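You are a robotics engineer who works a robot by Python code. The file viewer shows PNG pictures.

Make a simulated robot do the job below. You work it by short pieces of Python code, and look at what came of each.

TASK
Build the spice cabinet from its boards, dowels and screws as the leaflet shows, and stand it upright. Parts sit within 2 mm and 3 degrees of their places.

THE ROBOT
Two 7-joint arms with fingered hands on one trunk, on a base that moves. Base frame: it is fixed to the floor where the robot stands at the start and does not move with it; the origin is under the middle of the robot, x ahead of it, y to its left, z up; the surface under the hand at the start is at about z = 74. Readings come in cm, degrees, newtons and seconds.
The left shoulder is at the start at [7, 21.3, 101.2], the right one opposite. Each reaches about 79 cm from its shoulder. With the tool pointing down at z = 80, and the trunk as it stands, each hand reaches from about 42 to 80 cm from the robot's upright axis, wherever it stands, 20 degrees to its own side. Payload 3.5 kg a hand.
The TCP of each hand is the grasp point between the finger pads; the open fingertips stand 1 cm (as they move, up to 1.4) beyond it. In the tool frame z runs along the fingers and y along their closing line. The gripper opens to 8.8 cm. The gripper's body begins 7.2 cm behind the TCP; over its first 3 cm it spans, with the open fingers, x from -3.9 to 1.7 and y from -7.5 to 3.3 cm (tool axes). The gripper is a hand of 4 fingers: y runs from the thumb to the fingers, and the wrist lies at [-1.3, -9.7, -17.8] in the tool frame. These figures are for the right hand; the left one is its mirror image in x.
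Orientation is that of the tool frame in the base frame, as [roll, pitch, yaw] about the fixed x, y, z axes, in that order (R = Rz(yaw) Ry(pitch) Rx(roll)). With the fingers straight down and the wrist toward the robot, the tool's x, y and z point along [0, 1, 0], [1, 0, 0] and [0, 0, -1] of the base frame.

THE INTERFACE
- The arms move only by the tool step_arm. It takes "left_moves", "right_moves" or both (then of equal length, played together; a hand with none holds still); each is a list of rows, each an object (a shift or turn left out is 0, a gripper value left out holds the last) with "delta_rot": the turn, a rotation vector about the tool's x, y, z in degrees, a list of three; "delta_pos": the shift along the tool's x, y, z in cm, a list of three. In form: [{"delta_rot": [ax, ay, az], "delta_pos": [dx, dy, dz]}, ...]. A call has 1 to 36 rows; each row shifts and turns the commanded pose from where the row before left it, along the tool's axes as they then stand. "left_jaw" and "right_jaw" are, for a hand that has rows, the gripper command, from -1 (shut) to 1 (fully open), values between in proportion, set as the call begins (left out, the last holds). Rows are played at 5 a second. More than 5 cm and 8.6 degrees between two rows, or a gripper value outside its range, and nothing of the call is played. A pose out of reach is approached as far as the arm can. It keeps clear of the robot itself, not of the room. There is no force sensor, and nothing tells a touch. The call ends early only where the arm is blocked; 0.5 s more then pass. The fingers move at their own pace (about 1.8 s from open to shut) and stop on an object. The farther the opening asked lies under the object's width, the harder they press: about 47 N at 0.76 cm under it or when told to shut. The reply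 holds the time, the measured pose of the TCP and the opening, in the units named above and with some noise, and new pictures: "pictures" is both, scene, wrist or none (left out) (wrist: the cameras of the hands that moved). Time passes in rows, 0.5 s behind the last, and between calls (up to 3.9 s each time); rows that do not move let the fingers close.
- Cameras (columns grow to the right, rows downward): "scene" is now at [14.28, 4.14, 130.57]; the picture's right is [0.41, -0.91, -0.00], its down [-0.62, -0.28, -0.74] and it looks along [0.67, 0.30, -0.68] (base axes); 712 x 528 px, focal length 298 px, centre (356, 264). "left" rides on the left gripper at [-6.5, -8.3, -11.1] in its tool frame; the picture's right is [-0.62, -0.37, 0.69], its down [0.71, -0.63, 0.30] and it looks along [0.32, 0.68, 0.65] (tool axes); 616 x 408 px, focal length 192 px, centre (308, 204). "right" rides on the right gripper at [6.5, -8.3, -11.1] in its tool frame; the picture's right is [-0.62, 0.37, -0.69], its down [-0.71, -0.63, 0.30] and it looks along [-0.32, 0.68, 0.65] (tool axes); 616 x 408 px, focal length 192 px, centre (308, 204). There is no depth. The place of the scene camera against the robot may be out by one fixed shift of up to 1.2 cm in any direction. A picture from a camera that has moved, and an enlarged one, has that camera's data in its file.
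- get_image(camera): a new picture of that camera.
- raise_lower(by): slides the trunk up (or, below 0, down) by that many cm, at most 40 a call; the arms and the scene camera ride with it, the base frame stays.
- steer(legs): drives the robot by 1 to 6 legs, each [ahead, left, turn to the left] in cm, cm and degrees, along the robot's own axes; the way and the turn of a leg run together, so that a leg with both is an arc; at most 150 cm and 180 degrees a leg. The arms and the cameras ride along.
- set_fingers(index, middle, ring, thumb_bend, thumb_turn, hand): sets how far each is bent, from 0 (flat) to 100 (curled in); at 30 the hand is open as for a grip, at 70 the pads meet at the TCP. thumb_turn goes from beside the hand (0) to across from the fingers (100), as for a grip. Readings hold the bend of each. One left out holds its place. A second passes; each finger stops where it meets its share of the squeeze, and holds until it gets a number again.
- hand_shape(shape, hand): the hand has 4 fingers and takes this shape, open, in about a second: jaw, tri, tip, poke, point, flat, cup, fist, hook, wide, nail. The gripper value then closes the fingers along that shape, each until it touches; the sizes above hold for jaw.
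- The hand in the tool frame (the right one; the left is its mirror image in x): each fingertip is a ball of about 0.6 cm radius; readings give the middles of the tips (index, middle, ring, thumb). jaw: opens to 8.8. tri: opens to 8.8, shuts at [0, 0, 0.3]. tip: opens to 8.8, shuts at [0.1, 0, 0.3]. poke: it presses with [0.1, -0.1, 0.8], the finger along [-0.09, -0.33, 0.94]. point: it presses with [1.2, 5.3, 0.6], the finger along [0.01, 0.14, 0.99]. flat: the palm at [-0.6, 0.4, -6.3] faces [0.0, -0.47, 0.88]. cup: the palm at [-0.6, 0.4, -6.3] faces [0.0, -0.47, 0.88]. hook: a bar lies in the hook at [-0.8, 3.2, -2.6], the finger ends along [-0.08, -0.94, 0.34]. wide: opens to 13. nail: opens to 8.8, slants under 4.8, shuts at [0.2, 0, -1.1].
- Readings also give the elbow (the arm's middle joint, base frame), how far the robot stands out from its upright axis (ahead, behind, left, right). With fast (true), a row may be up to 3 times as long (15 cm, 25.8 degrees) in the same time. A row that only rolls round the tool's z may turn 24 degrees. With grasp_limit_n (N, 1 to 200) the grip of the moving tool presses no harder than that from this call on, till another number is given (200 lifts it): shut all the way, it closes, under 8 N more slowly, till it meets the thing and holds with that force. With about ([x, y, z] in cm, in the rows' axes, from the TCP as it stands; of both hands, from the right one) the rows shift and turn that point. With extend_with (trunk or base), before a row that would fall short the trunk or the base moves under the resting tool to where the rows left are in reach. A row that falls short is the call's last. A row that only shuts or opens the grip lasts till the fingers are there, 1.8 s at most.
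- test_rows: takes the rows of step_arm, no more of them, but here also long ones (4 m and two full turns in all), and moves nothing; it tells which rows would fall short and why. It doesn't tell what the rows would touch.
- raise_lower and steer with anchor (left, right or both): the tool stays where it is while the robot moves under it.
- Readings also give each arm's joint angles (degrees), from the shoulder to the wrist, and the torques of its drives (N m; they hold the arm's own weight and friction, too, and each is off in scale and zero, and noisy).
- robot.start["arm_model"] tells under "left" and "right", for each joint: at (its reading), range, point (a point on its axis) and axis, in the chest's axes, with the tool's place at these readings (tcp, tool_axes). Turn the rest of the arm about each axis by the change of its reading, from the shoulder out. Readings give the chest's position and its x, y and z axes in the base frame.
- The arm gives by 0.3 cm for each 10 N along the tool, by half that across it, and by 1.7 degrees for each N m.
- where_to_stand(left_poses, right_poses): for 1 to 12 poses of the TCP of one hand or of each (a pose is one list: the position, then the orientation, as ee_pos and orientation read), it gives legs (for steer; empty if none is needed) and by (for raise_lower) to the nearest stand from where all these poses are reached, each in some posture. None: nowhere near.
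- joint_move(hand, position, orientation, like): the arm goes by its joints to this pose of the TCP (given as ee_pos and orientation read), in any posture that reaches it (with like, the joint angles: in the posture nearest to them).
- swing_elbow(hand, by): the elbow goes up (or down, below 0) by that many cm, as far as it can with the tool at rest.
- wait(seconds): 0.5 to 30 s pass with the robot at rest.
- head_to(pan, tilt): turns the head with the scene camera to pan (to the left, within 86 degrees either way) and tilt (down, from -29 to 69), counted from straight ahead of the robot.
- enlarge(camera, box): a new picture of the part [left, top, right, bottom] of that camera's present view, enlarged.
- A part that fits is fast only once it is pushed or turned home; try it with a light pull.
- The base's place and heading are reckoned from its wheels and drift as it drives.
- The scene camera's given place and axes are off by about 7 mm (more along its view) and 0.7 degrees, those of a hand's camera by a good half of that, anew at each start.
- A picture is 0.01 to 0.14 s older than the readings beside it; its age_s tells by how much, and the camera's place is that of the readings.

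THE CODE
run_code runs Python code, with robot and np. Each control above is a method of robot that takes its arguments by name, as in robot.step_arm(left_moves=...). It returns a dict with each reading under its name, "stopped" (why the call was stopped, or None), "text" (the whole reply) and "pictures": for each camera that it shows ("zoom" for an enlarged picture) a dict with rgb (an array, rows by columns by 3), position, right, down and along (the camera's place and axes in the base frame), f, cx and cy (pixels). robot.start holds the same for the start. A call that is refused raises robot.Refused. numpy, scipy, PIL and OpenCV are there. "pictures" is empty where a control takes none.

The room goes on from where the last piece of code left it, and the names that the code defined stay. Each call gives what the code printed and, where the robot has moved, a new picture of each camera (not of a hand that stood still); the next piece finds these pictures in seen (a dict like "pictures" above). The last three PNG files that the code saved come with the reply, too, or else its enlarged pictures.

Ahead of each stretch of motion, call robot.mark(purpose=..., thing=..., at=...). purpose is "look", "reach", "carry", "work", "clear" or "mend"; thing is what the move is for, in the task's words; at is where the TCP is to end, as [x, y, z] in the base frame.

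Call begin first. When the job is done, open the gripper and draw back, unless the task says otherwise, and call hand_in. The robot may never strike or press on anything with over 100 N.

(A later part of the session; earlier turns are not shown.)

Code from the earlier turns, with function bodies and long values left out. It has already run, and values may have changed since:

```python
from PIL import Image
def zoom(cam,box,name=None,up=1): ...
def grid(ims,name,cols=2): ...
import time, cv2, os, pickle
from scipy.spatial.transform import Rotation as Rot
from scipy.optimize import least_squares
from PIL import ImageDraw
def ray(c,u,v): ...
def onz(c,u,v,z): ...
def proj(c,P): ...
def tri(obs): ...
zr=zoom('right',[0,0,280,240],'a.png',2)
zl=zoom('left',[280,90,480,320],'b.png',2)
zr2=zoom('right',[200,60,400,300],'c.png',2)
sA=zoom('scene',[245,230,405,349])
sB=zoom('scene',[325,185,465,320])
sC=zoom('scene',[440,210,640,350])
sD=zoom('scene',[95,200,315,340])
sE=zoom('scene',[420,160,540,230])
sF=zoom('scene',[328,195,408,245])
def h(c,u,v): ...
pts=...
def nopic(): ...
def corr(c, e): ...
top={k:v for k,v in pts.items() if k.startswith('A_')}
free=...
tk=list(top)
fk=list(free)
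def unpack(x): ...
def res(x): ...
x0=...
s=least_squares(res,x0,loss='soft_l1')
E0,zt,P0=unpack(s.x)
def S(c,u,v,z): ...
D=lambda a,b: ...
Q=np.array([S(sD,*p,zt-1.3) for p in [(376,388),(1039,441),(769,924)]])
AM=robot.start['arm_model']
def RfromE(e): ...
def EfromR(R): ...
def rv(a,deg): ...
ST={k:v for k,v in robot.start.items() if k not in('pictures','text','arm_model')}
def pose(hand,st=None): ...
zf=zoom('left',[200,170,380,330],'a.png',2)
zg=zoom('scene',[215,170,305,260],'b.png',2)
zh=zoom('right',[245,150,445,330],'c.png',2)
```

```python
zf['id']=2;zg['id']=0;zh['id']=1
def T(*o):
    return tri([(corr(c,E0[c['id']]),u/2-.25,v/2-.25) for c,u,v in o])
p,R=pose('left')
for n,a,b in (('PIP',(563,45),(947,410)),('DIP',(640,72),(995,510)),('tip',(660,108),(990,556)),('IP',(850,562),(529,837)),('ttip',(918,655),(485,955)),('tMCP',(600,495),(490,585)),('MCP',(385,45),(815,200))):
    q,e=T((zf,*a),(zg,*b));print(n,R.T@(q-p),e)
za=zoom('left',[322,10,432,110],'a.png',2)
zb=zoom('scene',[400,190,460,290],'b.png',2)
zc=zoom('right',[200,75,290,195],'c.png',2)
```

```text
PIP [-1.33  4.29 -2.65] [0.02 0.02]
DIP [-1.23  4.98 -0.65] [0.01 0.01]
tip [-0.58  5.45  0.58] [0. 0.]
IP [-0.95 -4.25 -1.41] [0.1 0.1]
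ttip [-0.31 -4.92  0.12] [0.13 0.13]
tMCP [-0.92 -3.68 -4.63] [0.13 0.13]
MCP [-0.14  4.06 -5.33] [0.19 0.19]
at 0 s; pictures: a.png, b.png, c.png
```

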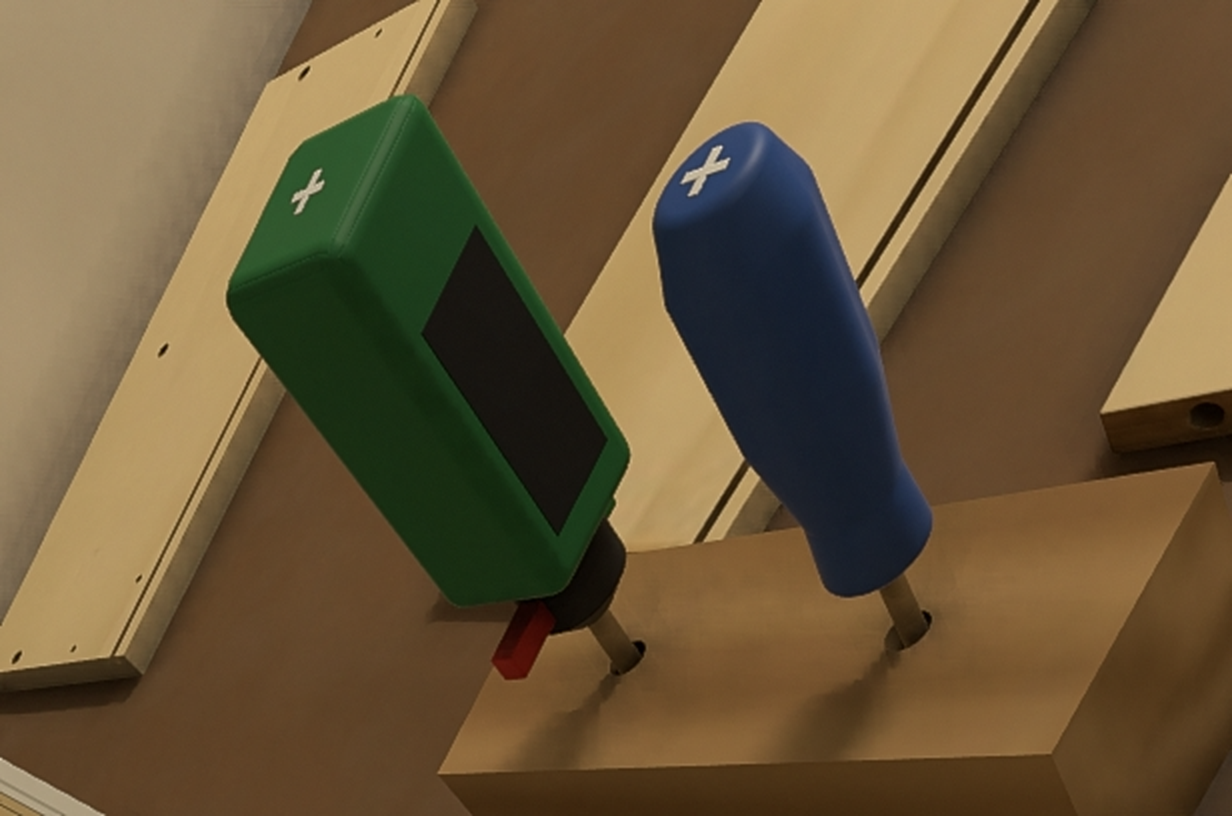

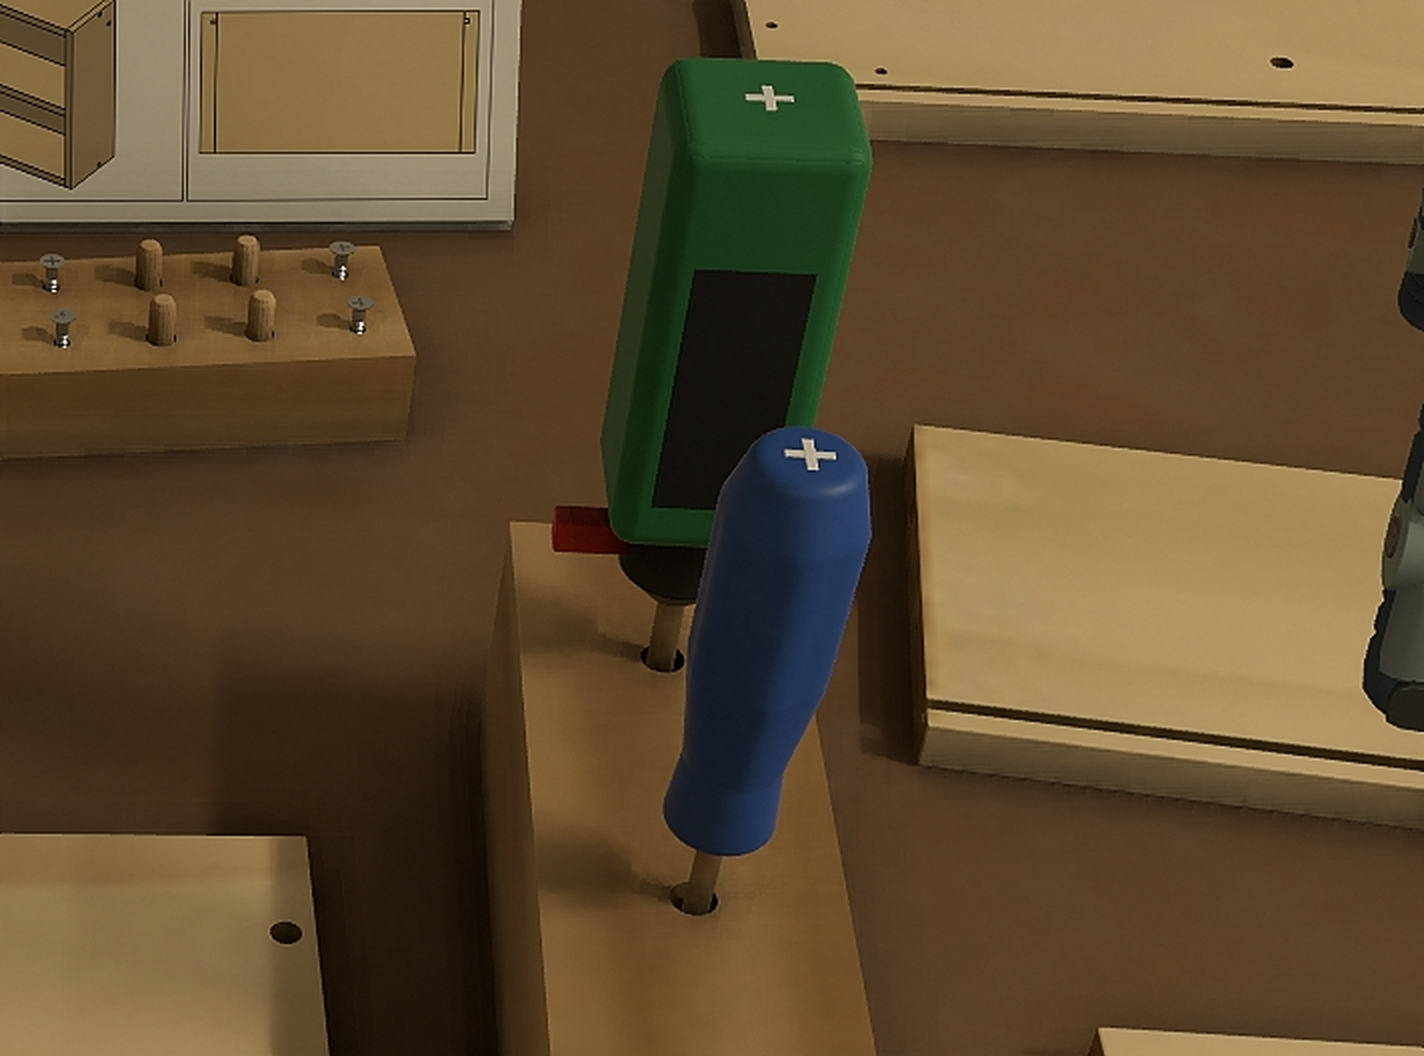

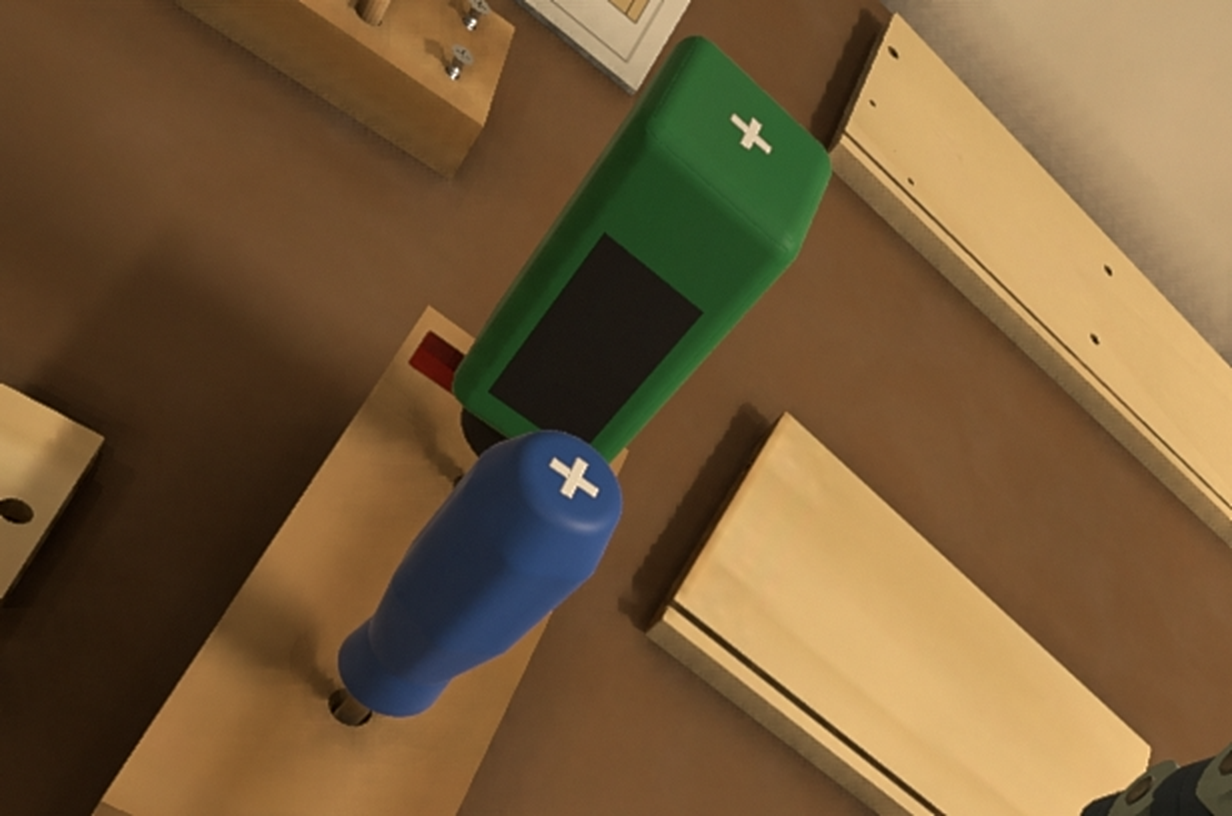

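```python
TH=np.radians(19.95);RT=Rot.from_rotvec([0,0,TH]).as_matrix()
def tb(P): return np.array(P)@RT      # base -> table axes (u,v,z)
def bt(P): return np.array(P)@RT.T
zt0=zt-1.6
print('left edge',tb(S(sD,463,0,zt0)),tb(S(sD,105,315,zt0)))
print('right edge',tb(S(sC,982,0,zt0)),tb(S(sC,1424,502,zt0)))
print('back edge',tb(S(sE,0,366,zt0)))
for k in P0: print(k,tb(P0[k]))
print('leaflet',tb(S(sF,0,383,zt0)),tb(S(sB,838,208,zt0)),tb(S(sD,1272,152,zt0)))
def fk(hand,q,full=False):
    m=AM[hand];Rc=np.eye(3);t=np.zeros(3);Ps=[];As=[]
    for i in range(7):
        a=np.array(m['axis'][i]);p=np.array(m['point'][i])
        Ps.append(Rc@p+t);As.append(Rc@a)
        Ri=Rot.from_rotvec(a/np.linalg.norm(a)*np.radians(q[i]-m['at'][i])).as_matrix()
        t=t+Rc@(p-Ri@p);Rc=Rc@Ri
    P=Rc@np.array(m['tcp'])+t;R=Rc@np.array(m['tool_axes']).T
    return (P,R,np.array(Ps),np.array(As)) if full else (P,R)
def ik(hand,P,R,q0,n=60,mid=0.02):
    rg=np.array(AM[hand]['range']);q=np.array(q0,float);c=rg.mean(1);w=(rg[:,1]-rg[:,0])/2
    for it in range(n):
        p,r,Ps,As=fk(hand,q,True)
        e=np.r_[P-p,20*Rot.from_matrix(R@r.T).as_rotvec()]
        J=np.vstack([np.cross(As,p-Ps).T,20*As.T])
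        Ji=J.T@np.linalg.inv(J@J.T+0.5*np.eye(6))
        g=-((q-c)/w)**5*mid*5
        dq=Ji@e+(np.eye(7)-np.linalg.pinv(J)@J)@g
        dq*=min(1,0.3/np.abs(dq).max())
        q=np.clip(q+np.degrees(dq),rg[:,0]+1,rg[:,1]-1)
    p,r,Ps,As=fk(hand,q,True)
    return q,np.linalg.norm(P-p),np.degrees(np.linalg.norm(Rot.from_matrix(R@r.T).as_rotvec())),Ps
def Ryz(y,z):
    z=np.array(z,float);z/=np.linalg.norm(z);y=np.array(y,float);y=y-z*(y@z);y/=np.linalg.norm(y)
    return np.c_[np.cross(y,z),y,z]
rng=np.random.default_rng(0)
def sols(hand,P,R,stand,n=8):
    # P,R in table axes ; stand=(u,v,heading,chest z)
    Rc=rv([0,0,1],stand[2]+1e-9);o=np.array([stand[0],stand[1],stand[3]])
    Pc=Rc.T@(np.array(P)-o);Rr=Rc.T@R;rg=np.array(AM[hand]['range']);out=[]
    for i in range(n):
        q0=rg[:,0]+(rg[:,1]-rg[:,0])*(0.15+0.7*rng.random(7)) if i else AM[hand]['at']
        q,ep,er,Ps=ik(hand,Pc,Rr,q0)
        if ep<0.2 and er<0.5:
            mg=min((q-rg[:,0]).min(),(rg[:,1]-q).min())
            if not any(np.abs(q-o_[1]).max()<25 for o_ in out): out.append((round(mg),q.round(0),(Rc@Ps[3]+o).round(0)))
    return sorted(out,key=lambda a:-a[0])
U,V,W=np.eye(3)
def show(n,*a):
    s=sols(*a);print(n,'NONE' if not s else '')
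    for x in s[:3]:print('   ',*x)
for st in [(22,20,0,101),(22,20,0,115)]:
    show('rack',"right",[92,9,80],Ryz(U,-W),st);show('hole',"right",[68,26,79],Ryz(U,-W),st)
nopic()
```

```text
left edge [114.2   80.33  74.38] [82.83 80.57 74.38]
right edge [113.36 -73.9   74.38] [ 77.29 -73.7   74.38]
back edge [127.83 -18.83  74.38]
A_dT [69.7  -6.05 75.98]
A_sT [64.27 -6.4  75.98]
A_sR [61.14 -3.17 75.98]
A_d1 [69.13 11.27 75.98]
A_d2 [62.12 10.85 75.98]
A_dB [67.72 26.05 75.98]
A_sB [62.31 25.74 75.98]
A_cTF [73.19 -6.6  75.98]
A_cBF [71.09 26.97 75.98]
A_cTK [59.37 -7.44 75.98]
A_cBK [57.3  26.13 75.98]
R1_fl [ 92.37 -24.83  75.98]
S_fl [ 67.98 -25.47  75.98]
S_fr [ 67.77 -50.15  75.98]
S_nl [ 55.88 -25.29  75.98]
B_fl [125.03 -22.82  75.98]
B_d1 [121.98 -40.84  75.98]
B_d2 [114.96 -40.75  75.98]
L1_nr [83.64 21.9  75.98]
green [ 74.44 -14.67  96.91]
blue [ 65.85 -15.01  93.93]
rk_nl [89.4  10.56 77.49]
rk_nr [92.24 -9.88 77.86]
blk_nl [ 60.87 -11.25  81.38]
blk_fl [ 79.35 -11.45  81.64]
leaflet [102.43  15.04  74.38] [104.88 -13.88  74.38] [101.44  27.75  74.38]
rack 
    26 [108.   3.  41.  51.  38. -12. -27.] [ 57.  -1. 108.]
    24 [ 92.   9.  92.  39.  60.  18. -65.] [ 58.  -3. 102.]
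    16 [115.  -7.  12.  57.  14. -20.  -1.] [ 56.   3. 111.]
hole 
    13 [123. -10.  61. 102.  63.  10.  21.] [ 54.   6. 115.]
    3 [  47.    1.  118.  106.  -24.  112. -141.] [51.  1. 82.]
rack 
    25 [ 77.   4.  88.  27.  43.  16. -73.] [ 58.  -0. 109.]
    21 [ 89.  -2.  36.  36.  29.  -8. -28.] [ 58.   1. 112.]
    15 [ 93.  -8.   8.  42.  11. -14.  -0.] [ 58.   3. 114.]
hole 
    25 [  35.    6.  111.   96.  -19.   90. -130.] [47. -1. 91.]
    22 [ 34.   3. 125.  94.  39.  90. -86.] [47. -1. 92.]
    12 [ 94. -11.  58.  90.  65.  32.  13.] [ 57.   7. 116.]
at 0 s; pictures: n.png
```

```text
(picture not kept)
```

```python
from scipy.spatial.transform import Slerp
from scipy.interpolate import PchipInterpolator
CMD={}
def upd(r):
    for k,v in r.items():
        if k not in('pictures','text'): ST[k]=v
    return r
def P_(hand):
    p,R=pose(hand);return tb(p),RT.T@R
def sync(*hs):
    for hd in (hs or ('left','right')): CMD[hd]=P_(hd)
sync()
def ang(Ra,Rb): return np.degrees(np.linalg.norm(Rot.from_matrix(Ra.T@Rb).as_rotvec()))
def plan(hand,wps,v=4.0,w=7.5,ease=True,n=None,start=None):
    p0,R0=start or CMD[hand];Ps=[p0];Rs=[R0]
    for wp in wps:
        p,R=wp if isinstance(wp,tuple) else (wp,None)
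        Ps.append(np.array(p,float) if p is not None else Ps[-1]);Rs.append(R if R is not None else Rs[-1])
    d=np.array([max(np.linalg.norm(Ps[i+1]-Ps[i])/v,ang(Rs[i],Rs[i+1])/w,1e-3) for i in range(len(Ps)-1)])
    s=np.r_[0,np.cumsum(d)];f=PchipInterpolator(s,np.array(Ps),axis=0);g=Slerp(s,Rot.from_matrix(Rs))
    N=n or max(1,int(np.ceil(s[-1]+(1.5 if ease and s[-1]>2 else 0)-1e-6)))
    while True:
        wt=np.ones(N)
        if ease and N>3: wt[0]=0.55;wt[-1]=0.35;wt[-2]=0.75
        t=np.minimum(np.cumsum(wt)/wt.sum()*s[-1],s[-1])
        out=[(f(x),g(x).as_matrix()) for x in t];pr=[(p0,R0)]+out
        if all(np.linalg.norm(pr[i+1][0]-pr[i][0])<4.9 and ang(pr[i][1],pr[i+1][1])<8.4 for i in range(N)): return out
        N+=1
def rows(st,poses):
    p,R=st;o=[]
    for q,Q in poses:
        o.append({'delta_pos':(R.T@(q-p)).round(4).tolist(),'delta_rot':np.degrees(Rot.from_matrix(R.T@Q).as_rotvec()).round(4).tolist()});p,R=q,Q
    return o
def status(hs=('left','right')):
    for hd in hs:
        p,R=P_(hd);c,C=CMD[hd]
        print(hd,'at',p,'dev',p-c,'rot',np.degrees(Rot.from_matrix(R@C.T).as_rotvec()).round(1),'open',ST[hd+'_opening'],'q',np.round(ST[hd+'_joint angles']).astype(int).tolist())
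def play(L=None,R=None,lj=None,rj=None,quiet=False,**kw):
    d={k:list(v) for k,v in(('left',L),('right',R)) if v is not None};N=max(len(v) for v in d.values())
    for k in d: d[k]+=[d[k][-1] if d[k] else CMD[k]]*(N-len(d[k]))
    nc=int(np.ceil(N/36));sz=int(np.ceil(N/nc))
    for i in range(0,N,sz):
        a=dict(kw)
        for k in d: a[k+'_moves']=rows(CMD[k],d[k][i:i+sz])
        if i==0:
            if lj is not None:a['left_jaw']=lj
            if rj is not None:a['right_jaw']=rj
        r=upd(robot.step_arm(**a))
        for k in d: CMD[k]=d[k][i:i+sz][-1]
        if r['stopped']:
            print('STOPPED',r['stopped']);status(d);print(r['text'][:600]);sync(*d);raise RuntimeError('stopped')
    if not quiet: status(d)
    return r
def test(L=None,R=None):
    a={}
    for k,v in(('left',L),('right',R)):
        if v is not None:
            if len(v)>36: v=[v[int(i)] for i in np.linspace(0,len(v)-1,36).round()]
            a[k+'_moves']=rows(CMD[k],v)
    if len(a)==2:
        n=max(len(x) for x in a.values())
        for x in a.values(): x+=[{}]*(n-len(x))
    t=robot.test_rows(**a)['text'];t='; '.join(l for l in t.split('\n') if 'fingertips' not in l);print('test:',t);return t.startswith('every row')
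def mv(hand,wps,jaw=None,v=4.0,w=7.5,ease=True,n=None,chk=True,**kw):
    ps=plan(hand,wps,v,w,ease,n);k='L' if hand=='left' else 'R'
    if chk and len(ps)>4:
        import io,contextlib
        b=io.StringIO()
        with contextlib.redirect_stdout(b): ok=test(**{k:ps})
        if not ok: print(b.getvalue());raise RuntimeError('not in reach')
    return play(**{k:ps,('lj' if hand=='left' else 'rj'):jaw},**kw)
def mark(purpose,thing,at): robot.mark(purpose=purpose,thing=thing,at=[round(float(x),1) for x in bt(at)])
def stand():
    x,y,hd=ST['robot x, y, heading'];p=tb([x,y,0]);return p[0],p[1],hd-np.degrees(TH),ST['chest position'][2]
def leg(u,v,hd):
    u0,v0,h0,_=stand();t=np.radians(hd-h0);d=rv(W,-(h0+(hd-h0)/2)+1e-9)@np.array([u-u0,v-v0,0])/np.sinc(t/2/np.pi)
    return [round(float(d[0]),2),round(float(d[1]),2),round(float(hd-h0),2)]
def drive(u,v,hd=0,**kw):
    r=upd(robot.steer(legs=[leg(u,v,hd)],**kw));sync();print('stand',np.round(stand(),2),r['stopped']);return r
def lift(by,**kw):
    r=upd(robot.raise_lower(by=by,**kw));sync();print('stand',np.round(stand(),2),r['stopped']);return r
def jawv(o): return float(np.clip(o/8.8*2-1,-1,1))
print(stand(),leg(20,22,0))
for st in [(20,22,0,101),(20,22,0,108)]:
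    show('rack',"right",[91,9,79.5],Ryz(U,-W),st);show('hole',"right",[68,26,79],Ryz(U+V*0.8,-W),st)
for st in [(25,60,0,101),(25,75,0,101),(25,75,-15,101)]:
    print(st)
    show('drag0','left',[90,42,77],Ryz(U-V,-W),st);show('drag1','left',[90,78,77],Ryz(U-V,-W),st)
    show('pinch','left',[92,83,75],Ryz(W,-V),st);show('up','left',[92,62,97],Ryz(-V,-W),st)
nopic()
```

```text
(np.float64(0.07917682294675525), np.float64(0.48190354917561895), np.float64(-19.65), 101.14) [16.04, 24.72, 19.65]
rack 
    26 [107.   3.  39.  47.  36. -15. -29.] [ 56.   1. 107.]
    26 [ 93.   8.  87.  34.  58.  12. -67.] [ 56.  -1. 103.]
hole 
    34 [118.  11.  58. 107.  37.  11. -34.] [ 53.  -3. 113.]
    8 [ 38.  -7. 135. 103. -66. 107. 130.] [46.  6. 79.]
rack 
    25 [ 98.   2.  37.  43.  32. -11. -29.] [ 56.   1. 110.]
    18 [103.  -5.   9.  48.  11. -17.  -2.] [ 56.   4. 112.]
hole 
    32 [108.   9.  53. 103.  31.  19. -39.] [ 55.  -2. 116.]
(25, 60, 0, 101)
drag0 NONE
drag1 
    51 [104.  28.  53.  62.  27. -26. -82.] [ 58.  93. 106.]
    43 [112.  20.  22.  65.  -4. -29. -57.] [ 59.  90. 109.]
    27 [112.   4. -13.  58. -42. -21. -25.] [ 60.  84. 109.]
pinch NONE
up NONE
(25, 75, 0, 101)
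drag0 NONE
drag1 
    35 [ 92.  12.  83.  51.  49.  -8. -91.] [ 61. 100. 102.]
    30 [107.   7.  42.  60.  17. -22. -58.] [ 61.  98. 108.]
    15 [113.  -8.   3.  59. -23. -21. -22.] [ 60.  92. 110.]
pinch NONE
up NONE
(25, 75, -15, 101)
drag0 NONE
drag1 
    50 [107.  38.  57.  80.  34.  -7. -71.] [ 65. 103. 107.]
    32 [ 90.  41.  89.  76.  52.   3. -86.] [ 65. 104. 101.]
    25 [122.   2. -12.  80. -30.  -8. -23.] [ 63.  89. 114.]
pinch NONE
up NONE
at 0 s; pictures: n.png
```

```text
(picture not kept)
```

```python
mark('reach','dowel',[91,9,80])
r=drive(20,22,0)
r=upd(robot.head_to(pan=-5,tilt=48))
print(r['text'])
```

```text
stand [ 19.82  21.75  -0.55 101.07] None
time_s: 3.8
left_ee_pos: [39.77, 71.74, 103.76]
left_orientation: [-180.0, 0.1, 109.6]
left_opening: 8.74
left_shape: jaw
left_bend: [30.0, 30.0, 30.0, 30.0, 97.0]
left_fingertips: [[-0.49, 4.95, 0.18], [0.93, 4.94, 0.27], [2.32, 5.02, 0.0], [-0.03, -5.0, 0.08]]
left_joint angles: [169.8, -17.6, -54.5, 117.8, -53.5, -26.9, -6.1]
left_joint torques: [6.45, -1.93, -2.46, -4.92, -0.16, 0.39, 0.1]
left_elbow: [19.6, 45.72, 129.46]
right_ee_pos: [64.54, 45.11, 103.87]
right_orientation: [-179.8, 0.1, 109.6]
right_opening: 8.74
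right_shape: jaw
right_bend: [30.0, 30.0, 30.0, 30.0, 97.0]
right_fingertips: [[0.52, 4.82, 0.18], [-0.96, 4.99, 0.26], [-2.29, 5.02, -0.01], [-0.03, -4.96, 0.06]]
right_joint angles: [147.3, -1.7, 51.2, 75.0, 56.2, -29.2, -11.5]
right_joint torques: [11.52, 3.49, 1.94, -3.85, -0.1, 0.38, 0.25]
right_elbow: [40.44, 18.77, 124.9]
trunk travel left (down, up): [-57.5, 26.5]
robot x, y, heading: [11.22, 27.21, 19.4]
stands out: [62.6, 26.5, 37.6, 27.6]
chest position: [11.5, 27.4, 101.17]
chest axes: [[0.9418, 0.3361, -0.0026], [-0.3361, 0.9418, -0.0007], [0.0022, 0.0015, 1.0]]
head pan, tilt: [-5.0, 48.0]
at 4 s; pictures: scene, right, left
```

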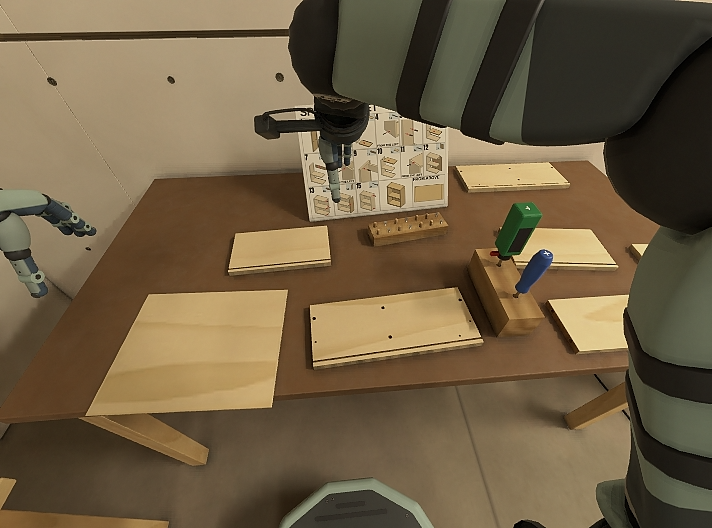

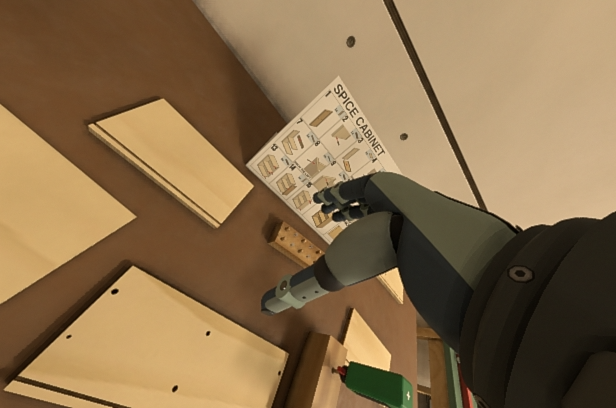

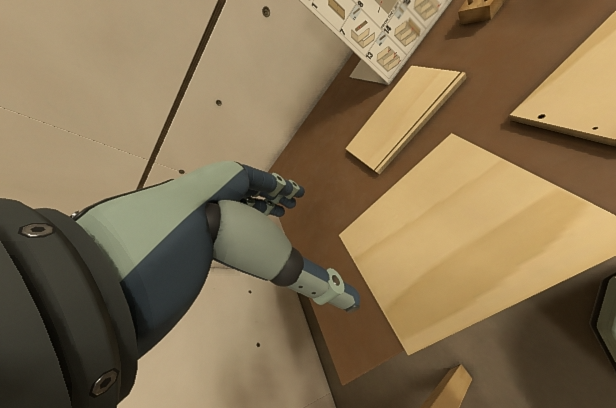

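```python
EC={'scene':E0[0].copy(),'right':E0[1].copy(),'left':E0[2].copy()};SH=np.zeros(3)
SIZE={'scene':(712,528),'left':(616,408),'right':(616,408)}
SID=1
def raw(z,name,sid=None,hd=None):
    M=np.array([tb(z['right']),tb(z['down']),tb(z['along'])]).T;U_,_,Vt=np.linalg.svd(M);M=U_@Vt
    return dict(name=name,p=tb(z['position']),M=M,f=z['f'],cx=z['cx'],cy=z['cy'],rgb=z['rgb'],sid=SID if sid is None else sid,hd=stand()[2] if hd is None else hd)
def cam(c,E=None,sh=None):
    e=(E or EC)[c['name']];sh=SH if sh is None else sh
    p=c['p']+c['M']@e[:3];M=c['M']@Rot.from_rotvec(e[3:]).as_matrix()
    if c['name']=='scene': p=p+rv(W,c['hd']+1e-9)@sh
    return dict(position=p,right=M[:,0],down=M[:,1],along=M[:,2],f=c['f'],cx=c['cx'],cy=c['cy'])
def pj(c,P): return proj(cam(c),P)
def full(name): return raw(robot.get_image(camera=name)['pictures'][name],name)
def snap(name,P,mag=6,fl=None,margin=1.25):
    fl=fl or full(name);uv=pj(fl,P);Wd,Ht=SIZE[name];c=(uv.max(0)+uv.min(0))/2;ext=(uv.max(0)-uv.min(0))*margin
    w=min(Wd,max(Wd/mag,ext[0],ext[1]*Wd/Ht));hh=w*Ht/Wd
    x0=np.clip(c[0]-w/2,0,Wd-w);y0=np.clip(c[1]-hh/2,0,Ht-hh)
    return raw(zoom(name,[x0,y0,x0+w,y0+hh]),name)
def inview(fl,P,m=8):
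    uv=pj(fl,P)[0];Wd,Ht=SIZE[fl['name']];return m<uv[0]<Wd-m and m<uv[1]<Ht-m and (np.array(P)-fl['p'])@fl['M'][:,2]>0
def gray(c): return c['rgb'].astype(np.float32)@np.array([.4,.45,.15],np.float32)
def hole(c,P,rad=0.42,search=1.6,thr=0.72):
    uv=pj(c,P)[0];s=c['f']/((np.array(P)-c['p'])@c['M'][:,2]);g=cv2.GaussianBlur(gray(c),(0,0),0.7)
    k=int(s*rad*4.5)|1;bg=cv2.morphologyEx(g,cv2.MORPH_CLOSE,cv2.getStructuringElement(cv2.MORPH_ELLIPSE,(k,k)))
    n,lab,st,ce=cv2.connectedComponentsWithStats((g<bg*thr).astype(np.uint8));best=None
    for i in range(1,n):
        a=st[i,4]/(np.pi*(rad*s)**2);d=np.linalg.norm(ce[i]-uv)/s
        if 0.25<a<2.6 and d<search and max(st[i,2],st[i,3])<rad*s*4.5 and (best is None or d<best[0]): best=(d,ce[i],a)
    return None if best is None else best[1]
def crop(c,uv,r=60,out=240,marks=(),lines=()):
    x0,y0=uv[0]-r,uv[1]-r;k=out/(2*r)
    A=np.array([[k,0,-k*x0],[0,k,-k*y0]]);im=Image.fromarray(cv2.warpAffine(c['rgb'],A,(out,out),flags=cv2.INTER_CUBIC));d=ImageDraw.Draw(im)
    for m,col in marks:
        x,y=A@[m[0],m[1],1];d.line([x-4,y,x+4,y],fill=col);d.line([x,y-4,x,y+4],fill=col)
    for l,col in lines: d.line([tuple(A@[q[0],q[1],1]) for q in l],fill=col)
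    return im
OBS=[];PT={k:tb(P0[k]) for k in P0}
HA=['A_dT','A_sT','A_sR','A_d1','A_d2','A_dB','A_sB']
def holes(names,cams,ims,obs=None,**kw):
    for nm in cams:
        fl=full(nm)
        for k in names:
            if not inview(fl,PT[k]): continue
            c=snap(nm,PT[k],fl=fl);uv=hole(c,PT[k],0.42 if '_d' in k else 0.24,**kw)
            if uv is not None:
                (OBS if obs is None else obs).append((c,k,uv));ims.append(crop(c,uv,40,110,[(uv,'red'),(pj(c,PT[k])[0],'cyan')]))
            else: print('miss',nm,k)
ims=[];holes(HA,['scene','right','left'],ims);grid(ims,'a.png',7)
print(np.array([full('right')['p'] for i in range(4)]),np.array([full('scene')['p'] for i in range(3)]))
rk=np.array([[89,11,77.7],[98,-10,79],[95,11,79],[92,-10,77.7]])
k1=snap('scene',rk);k2=snap('right',rk[[0,2]],mag=4)
grid([k1['rgb'],k2['rgb']],'b.png')
```

```text
[[ 67.65  26.75 114.95]
 [ 67.65  26.75 114.95]
 [ 67.65  26.75 114.95]
 [ 67.65  26.75 114.95]] [[ 34.41  20.98 129.65]
 [ 34.41  20.98 129.65]
 [ 34.41  20.98 129.65]]
at 4 s; pictures: a.png, b.png
```

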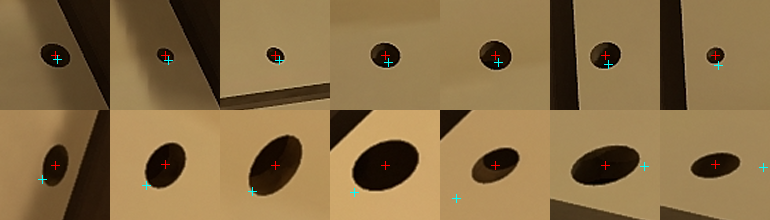

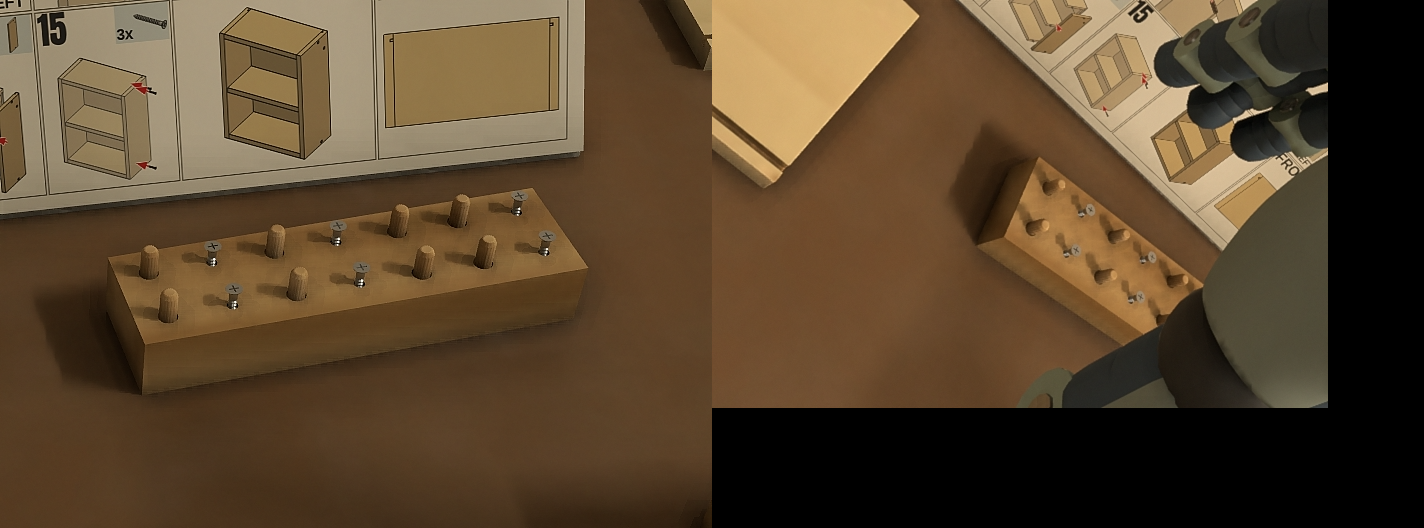

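```python
def ob(c,k,u,v): OBS.append((c,k,np.array([u,v],float)))
def trc(o): return tri([(cam(c),u,v) for c,u,v in o])
# start-stand observations
old={}
for k,o in list(top.items())+list(free.items()):
    if k in HA or k.startswith('rk') or k.startswith('A_c'):
        for c,u,v in o:
            if id(c) not in old: old[id(c)]=raw(c,['scene','right','left'][c['id']],0,-19.65)
            ob(old[id(c)],k,u,v)
ob(k1,'rk_nl',145.5,344.5);ob(k1,'rk_nr',588,265.5);ob(k1,'rk_fl',108,257.5);ob(k1,'rk_fr',534,188.5)
ob(k2,'rk_nl',1039-712-60,244);ob(k2,'rk_fl',1037-712,156)
OBS.pop(-2)
FP={}
def addp(k,o):
    for c,u,v in o: ob(c,k,u,v)
    PT[k]=trc([(c,*uv) for c,kk,uv in OBS if kk==k])[0]
ob(raw(sF,'scene',0,-19.65),'rk_fl',62,229.5);ob(raw(sF,'scene',0,-19.65),'rk_fr',627.5,204)
addp('rk_fl',[]);addp('rk_fr',[])
def BA(ref=None,verbose=True,use=None):
    global SH
    ref=SID if ref is None else ref
    O=[o for o in OBS if use is None or use(o)]
    keys=sorted({k for c,k,uv in O if k[0]!='@'});sids=sorted({c['sid'] for c,k,uv in O}-{ref});names=['scene','right','left']
    ki={k:i for i,k in enumerate(keys)};no=21+3*len(sids)
    Pp=np.array([c['p'] for c,k,uv in O]);Ms=np.array([c['M'] for c,k,uv in O]);F=np.array([[c['f'],c['cx'],c['cy']] for c,k,uv in O]);UV=np.array([uv for c,k,uv in O])
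    ni=np.array([names.index(c['name']) for c,k,uv in O]);si=np.array([sids.index(c['sid']) if c['sid']!=ref else len(sids) for c,k,uv in O])
    RH=np.array([rv(W,c['hd']+1e-9)*(c['name']=='scene') for c,k,uv in O]);pi=np.array([ki.get(k,0) for c,k,uv in O])
    fx=np.array([k[0]=='@' for c,k,uv in O]);FX=np.array([FP[k] if k[0]=='@' else np.zeros(3) for c,k,uv in O])
    flat=[i for k,i in ki.items() if k.startswith('A_')]
    def res(x):
        E=x[:18].reshape(3,6);sh=x[18:21];So=np.vstack([x[21:no].reshape(-1,3),np.zeros((1,3))]);X=x[no:].reshape(-1,3)[pi].copy()
        s=So[si];cs,sn=np.cos(s[:,2]),np.sin(s[:,2]);x0=X[:,0]-75;y0=X[:,1]-10
        X[:,0]=75+cs*x0-sn*y0+s[:,0];X[:,1]=10+sn*x0+cs*y0+s[:,1];X[fx]=FX[fx]
        p=Pp+np.einsum('nij,nj->ni',Ms,E[ni,:3])+RH@sh;M=Ms@Rot.from_rotvec(E[:,3:]).as_matrix()[ni]
        q=np.einsum('nij,ni->nj',M,X-p);e=(q[:,:2]/q[:,2:]-(UV-F[:,1:])/F[:,:1])*q[:,2:]
        sg=0.025+0.0007*np.linalg.norm(X-p,axis=1)[:,None];z=x[no:].reshape(-1,3)[flat,2]
        return np.r_[(e/sg).ravel(),E[0,:3]/0.5,E[0,3:]/0.008,(E[1:,:3]/0.3).ravel(),(E[1:,3:]/0.005).ravel(),sh/0.6,(So[:-1]/[0.6,0.6,0.01]).ravel(),(z-z.mean())/0.01 if len(z) else []]
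    x0=np.r_[np.concatenate([EC[n] for n in names]),SH,np.zeros(3*len(sids)),np.concatenate([PT[k] for k in keys])]
    s=least_squares(res,x0,loss='soft_l1');x=s.x
    for i,n in enumerate(names): EC[n]=x[6*i:6*i+6]
    SH=x[18:21]
    for k,i in ki.items(): PT[k]=x[no+3*i:no+3*i+3]
    r=np.linalg.norm(s.fun[:2*len(O)].reshape(-1,2),axis=1);sd=np.sqrt(np.diag(np.linalg.inv(s.jac.T@s.jac)))
    if verbose:
        for i,n in enumerate(names): print(n,EC[n][:3],np.degrees(EC[n][3:]),'sd',sd[6*i:6*i+3],np.degrees(sd[6*i+3:6*i+6]))
        print('SH',SH,'stands',dict(zip(sids,(x[21:no].reshape(-1,3)*[1,1,57.3]).round(2).tolist())),'rms',np.sqrt((r**2).mean()).round(2),'bad',[(O[i][0]['name'],O[i][0]['sid'],O[i][1],round(r[i],1)) for i in np.where(r>3)[0]])
BA()
for k in HA+['rk_nl','rk_nr','rk_fl','rk_fr']: print(k,PT[k])
for n,a,b in (('d_n0',(168,294),(1039-712,224)),('d_f0',(149,250),(1056-712,184)),('s_n1',(234,289),(1074-712,251))):
    PT[n],e=trc([(k1,*a),(k2,*b)]);print(n,PT[n],e)
nopic()
```

```text
scene [ 0.13  0.04 -0.51] [ 0.08 -0.01 -0.01] sd [0.26 0.37 0.39] [0.19 0.22 0.17]
right [ 0.05 -0.03 -0.17] [-0.12 -0.08  0.21] sd [0.25 0.23 0.3 ] [0.19 0.2  0.17]
left [0.09 0.07 0.29] [-0.52  0.06  0.02] sd [0.24 0.24 0.28] [0.24 0.2  0.18]
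SH [-0.03 -0.31  0.36] stands {0: [-0.39, 0.01, 0.16]} rms 0.54 bad []
A_dT [69.9  -5.89 76.09]
A_sT [64.47 -6.23 76.09]
A_sR [61.37 -2.99 76.09]
A_d1 [69.41 11.41 76.09]
A_d2 [62.38 11.02 76.09]
A_dB [68.07 26.22 76.09]
A_sB [62.63 25.91 76.09]
rk_nl [89.66 10.63 77.59]
rk_nr [92.61 -9.76 77.83]
rk_fl [95.53 11.61 77.52]
rk_fr [98.35 -8.9  77.79]
d_n0 [91.23  9.59 78.87] [0.12 0.12]
d_f0 [94.08 10.04 78.97] [0.12 0.12]
s_n1 [91.76  6.53 78.53] [0.04 0.04]
at 4 s; pictures: n.png
```

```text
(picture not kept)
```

```python
mark('reach','dowel',[91.2,9.6,78.7])
upd(robot.hand_shape(shape='tri',hand='right'));print(ST['right_fingertips'],ST['right_bend'])
RK=Ryz([0.99,0.143,0],-W)
r=mv('right',[([88,11.5,92],RK),[91.2,9.6,83.5]],jaw=jawv(2.0))
print(ST['right_fingertips'],ST['right_bend'])
k3=snap('right',[PT['d_n0'],P_('right')[0],PT['d_f0']],mag=4,margin=1.8);k4=snap('scene',[PT['d_n0'],P_('right')[0]])
grid([k3['rgb'],k4['rgb']],'a.png')
```

```text
[[0.7, 4.96, 0.19], [-0.74, 5.02, 0.34], [-2.12, -0.65, -4.12], [-0.03, -4.96, 0.06]] [31.0, 30.0, 91.0, 30.0, 97.0]
right at [91.14  9.3  83.67] dev [-0.06 -0.3   0.17] rot [-0.2 -0.2  0.2] open 1.97 q [113, 4, 34, 51, 29, -21, -31]
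[[0.63, 1.46, 0.39], [-0.77, 1.62, 0.27], [-2.11, -0.62, -4.52], [-0.02, -1.57, 0.23]] [61.0, 61.0, 95.0, 61.0, 100.0]
at 8 s; pictures: scene, right, a.png
```

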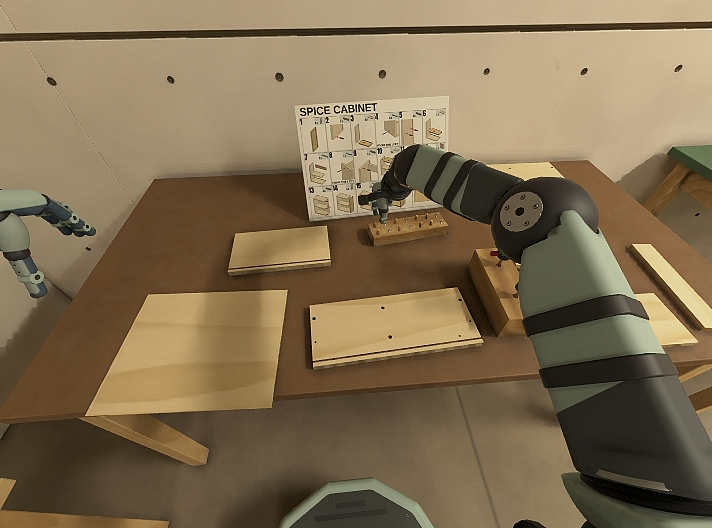

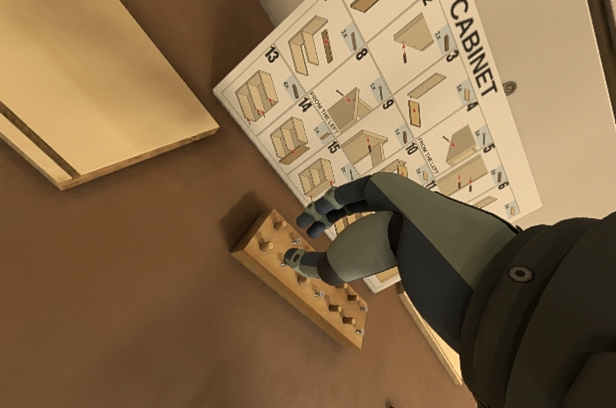

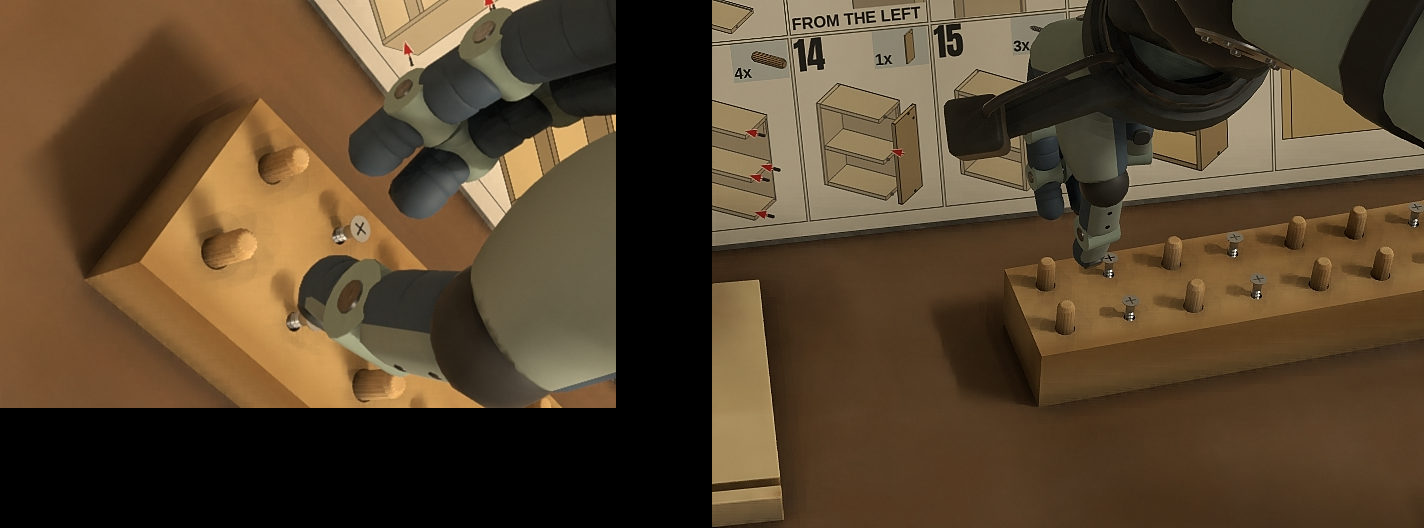

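```python
sync('right')
def tips(hand):
    p,R=P_(hand);return p+np.array(ST[hand+'_fingertips'])@R.T
ob(k3,'rk_nl',140,262);ob(k3,'rk_fl',261,99)
addp('d_n0',[(k1,168,294),(k2,327,224),(k3,248,239)]);addp('d_f0',[(k1,149,250),(k2,344,184),(k3,301,157)])
addp('s_f1',[(k1,212,247),(k2,1090-712,210),(k3,360,229)])
addp('rk_nlb',[(k1,143,394),(k2,977-712,241),(k3,87,278)])
tp=tips('right');FP['@i1']=tp[0];FP['@m1']=tp[1]
ob(k3,'@i1',377,149);ob(k3,'@m1',417,191);ob(k4,'@i1',1050-712,207)
BA()
for k in ['d_n0','d_f0','s_f1','rk_nl','rk_fl','rk_nlb','A_dB']: print(k,PT[k])
def ov(c,P=(),L=(),balls=(),up=1,col='red',r=0.6):
    im=Image.fromarray(c['rgb']);im=im.resize((int(im.width*up),int(im.height*up)),Image.LANCZOS);d=ImageDraw.Draw(im)
    f=lambda Q:(pj(c,Q)+0.5)*up-0.5
    for p in P:
        x,y=f(p)[0];d.line([x-4,y,x+4,y],fill=col);d.line([x,y-4,x,y+4],fill=col)
    for l in L: d.line([tuple(q) for q in f(l)],fill='cyan')
    for p in balls:
        x,y=f(p)[0];s=up*r*c['f']/((p-c['p'])@c['M'][:,2]);d.ellipse([x-s,y-s,x+s,y+s],outline='lime')
    return im
grid([ov(c,[PT[k] for k in['d_n0','d_f0','s_f1','rk_nl']],balls=tp) for c in(k3,k4)],'a.png')
```

```text
scene [ 0.07  0.06 -0.52] [ 0.17 -0.12 -0.14] sd [0.24 0.35 0.36] [0.16 0.19 0.14]
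right [-0.05  0.14 -0.19] [0.13 0.05 0.14] sd [0.06 0.06 0.24] [0.11 0.11 0.15]
left [0.21 0.09 0.24] [-0.64  0.01 -0.1 ] sd [0.19 0.21 0.2 ] [0.21 0.17 0.16]
SH [-0.11 -0.56  0.27] stands {0: [-0.5, 0.13, 0.18]} rms 1.1 bad [('right', 1, 'd_n0', np.float64(4.7)), ('right', 1, 'd_f0', np.float64(3.8)), ('right', 1, 'rk_nlb', np.float64(3.0)), ('right', 1, '@m1', np.float64(3.5))]
d_n0 [91.71  9.4  78.54]
d_f0 [94.33  9.92 78.87]
s_f1 [94.92  6.97 78.37]
rk_nl [89.81 10.63 77.45]
rk_fl [95.66 11.55 77.43]
rk_nlb [89.97 10.59 74.31]
A_dB [68.07 26.14 75.97]
at 8 s; pictures: a.png
```

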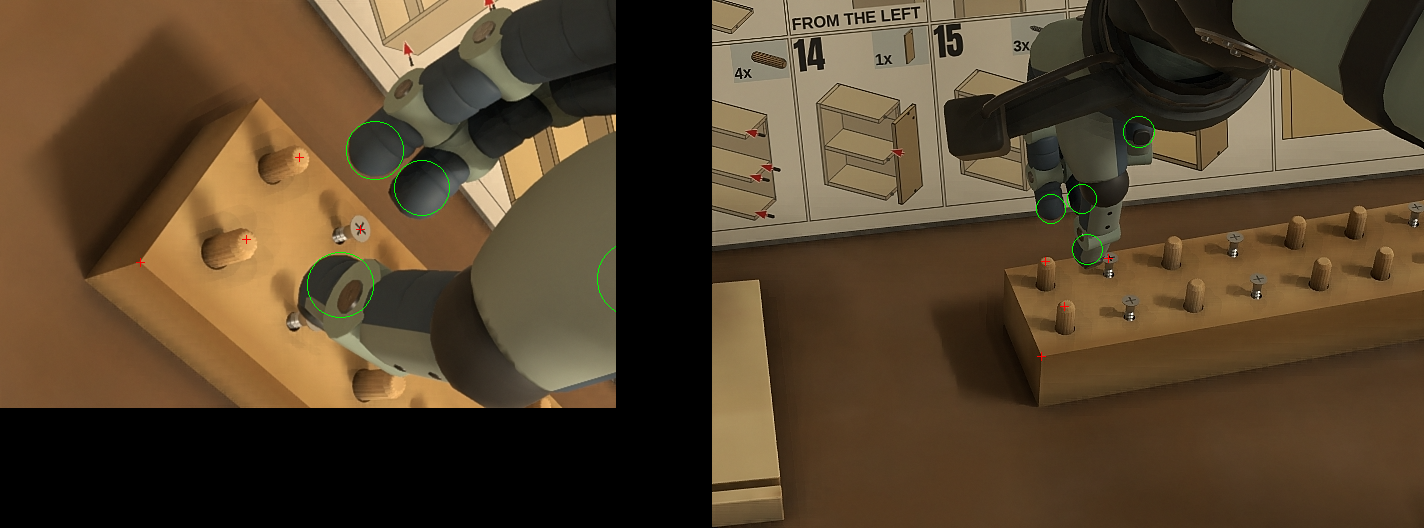

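```python
CR=[]
def picks(items,name='a.png',r=30,out=240,cols=5):
    global CR
    CR=[];ims=[]
    for i,it in enumerate(items):
        c,P=it[:2];rr=it[2] if len(it)>2 else r
        uv=pj(c,PT[P] if isinstance(P,str) else P)[0];im=crop(c,uv,rr,out);d=ImageDraw.Draw(im);m=out//2
        for a,b in((0,12),(out-12,out)): d.line([m,a,m,b],fill='cyan');d.line([a,m,b,m],fill='cyan')
        d.point([(m,m),(m+1,m),(m,m+1),(m-1,m),(m,m-1)],fill='red');d.text((3,3),str(i),fill='yellow')
        ims.append(im);CR.append((c,P,uv,rr,out,(i%cols)*out,(i//cols)*out))
    grid(ims,name,min(cols,len(ims)))
def got(i,x,y):
    c,P,uv,rr,out,ox,oy=CR[i];k=out/(2*rr);return c,uv[0]-rr+(x-ox)/k,uv[1]-rr+(y-oy)/k
picks([(k1,'d_n0',20),(k2,'d_n0',20),(k3,'d_n0',40),(k2,'rk_nl',20),(k2,'rk_nlb',20),(k1,'d_f0',20),(k2,'d_f0',20),(k3,'d_f0',40),(k2,'rk_fl',20),(k2,'s_f1',20)])
```

```text
at 8 s; pictures: a.png
```

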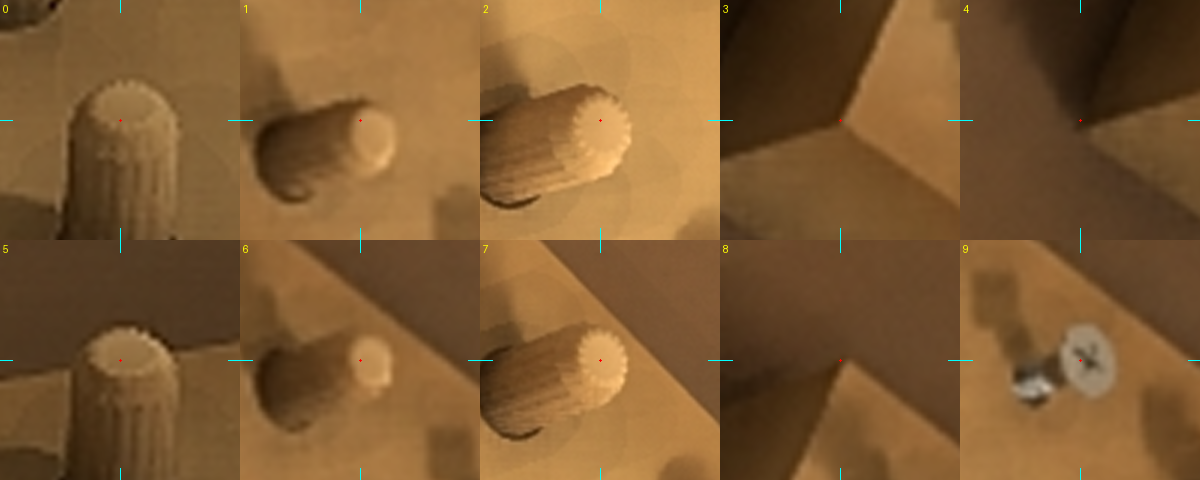

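```python
OBS[:]=[o for o in OBS if not(o[1] in('d_n0','d_f0') or (o[0] is k2 and o[1] in('rk_fl','rk_nlb','s_f1')))]
for i,x,y in((0,126,105),(1,374,140),(2,606,130),(3,842,120),(4,1082,130),(5,126,351),(6,373,363),(7,603,361),(8,847,358),(9,1088,359)):
    c,u,v=got(i,x,y);ob(c,CR[i][1],u,v)
BA()
for k in ['d_n0','d_f0','s_f1','rk_nl','rk_fl','rk_nr','rk_nlb','A_dB']: print(k,PT[k])
print(P_('right')[0]);nopic()
```

```text
scene [ 0.04  0.01 -0.49] [ 0.19 -0.19 -0.19] sd [0.24 0.35 0.36] [0.16 0.19 0.13]
right [ 0.01  0.15 -0.17] [ 0.17 -0.11  0.1 ] sd [0.06 0.06 0.23] [0.09 0.08 0.14]
left [0.19 0.2  0.17] [-0.73 -0.01 -0.13] sd [0.19 0.23 0.2 ] [0.21 0.17 0.16]
SH [-0.37 -0.66  0.33] stands {0: [-0.45, 0.36, 0.18]} rms 0.7 bad [('right', 1, '@m1', np.float64(3.2))]
d_n0 [91.51  9.39 78.81]
d_f0 [94.33  9.9  78.9 ]
s_f1 [95.09  6.91 78.16]
rk_nl [89.88 10.6  77.31]
rk_fl [95.75 11.53 77.31]
rk_nr [92.93 -9.93 77.56]
rk_nlb [89.99 10.55 74.15]
A_dB [68.04 26.16 75.8 ]
[91.14  9.3  83.67]
at 8 s; pictures: n.png
```

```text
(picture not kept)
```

```python
def hold(hand,jaw=None,n=1,**kw):
    return play(**{('L' if hand=='left' else 'R'):[CMD[hand]]*n,('lj' if hand=='left' else 'rj'):jaw},**kw)
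g=PT['d_n0']+[0,0,-0.25]-RK@np.array([-0.05,0.1,0])
mv('right',[([g[0],g[1],81.0],RK),g],v=1.5,jaw=jawv(1.6))
hold('right',-1,grasp_limit_n=20);print(ST['right_fingertips'])
k5=snap('right',[P_('right')[0]+[0,0,-0.7]],mag=6)
mark('carry','dowel',PT['A_dB']+[0,0,2])
mv('right',[g+[0,0,3.5]],v=0.9);print(ST['right_fingertips'])
k6=snap('right',[P_('right')[0]+[0,0,-1.2]],mag=6);k7=snap('scene',[P_('right')[0]+[0,0,-1.2]],mag=6)
grid([k5['rgb'],k6['rgb'],crop(k7,(356,264),100,400)],'a.png',3)
```

```text
right at [91.39  9.61 78.44] dev [-0.01  0.19 -0.12] rot [ 0.  -0.1 -0.3] open 1.6 q [107, 3, 33, 49, 26, -18, -30]
right at [91.37  9.66 78.43] dev [-0.03  0.24 -0.13] rot [ 0.  -0.1 -0.3] open 0.11 q [107, 3, 33, 49, 26, -18, -30]
[[0.61, 0.19, 0.1], [-0.96, 0.08, -0.07], [-2.04, -0.57, -4.96], [0.03, 0.49, -0.23]]
right at [91.4   9.62 81.92] dev [-0.    0.2  -0.14] rot [ 0.  -0.1 -0.3] open 0.0 q [111, 3, 33, 50, 28, -21, -30]
[[0.71, 0.12, 0.15], [-0.91, 0.02, 0.02], [-2.05, -0.41, -5.38], [0.13, 0.54, -0.09]]
at 13 s; pictures: scene, right, a.png
```

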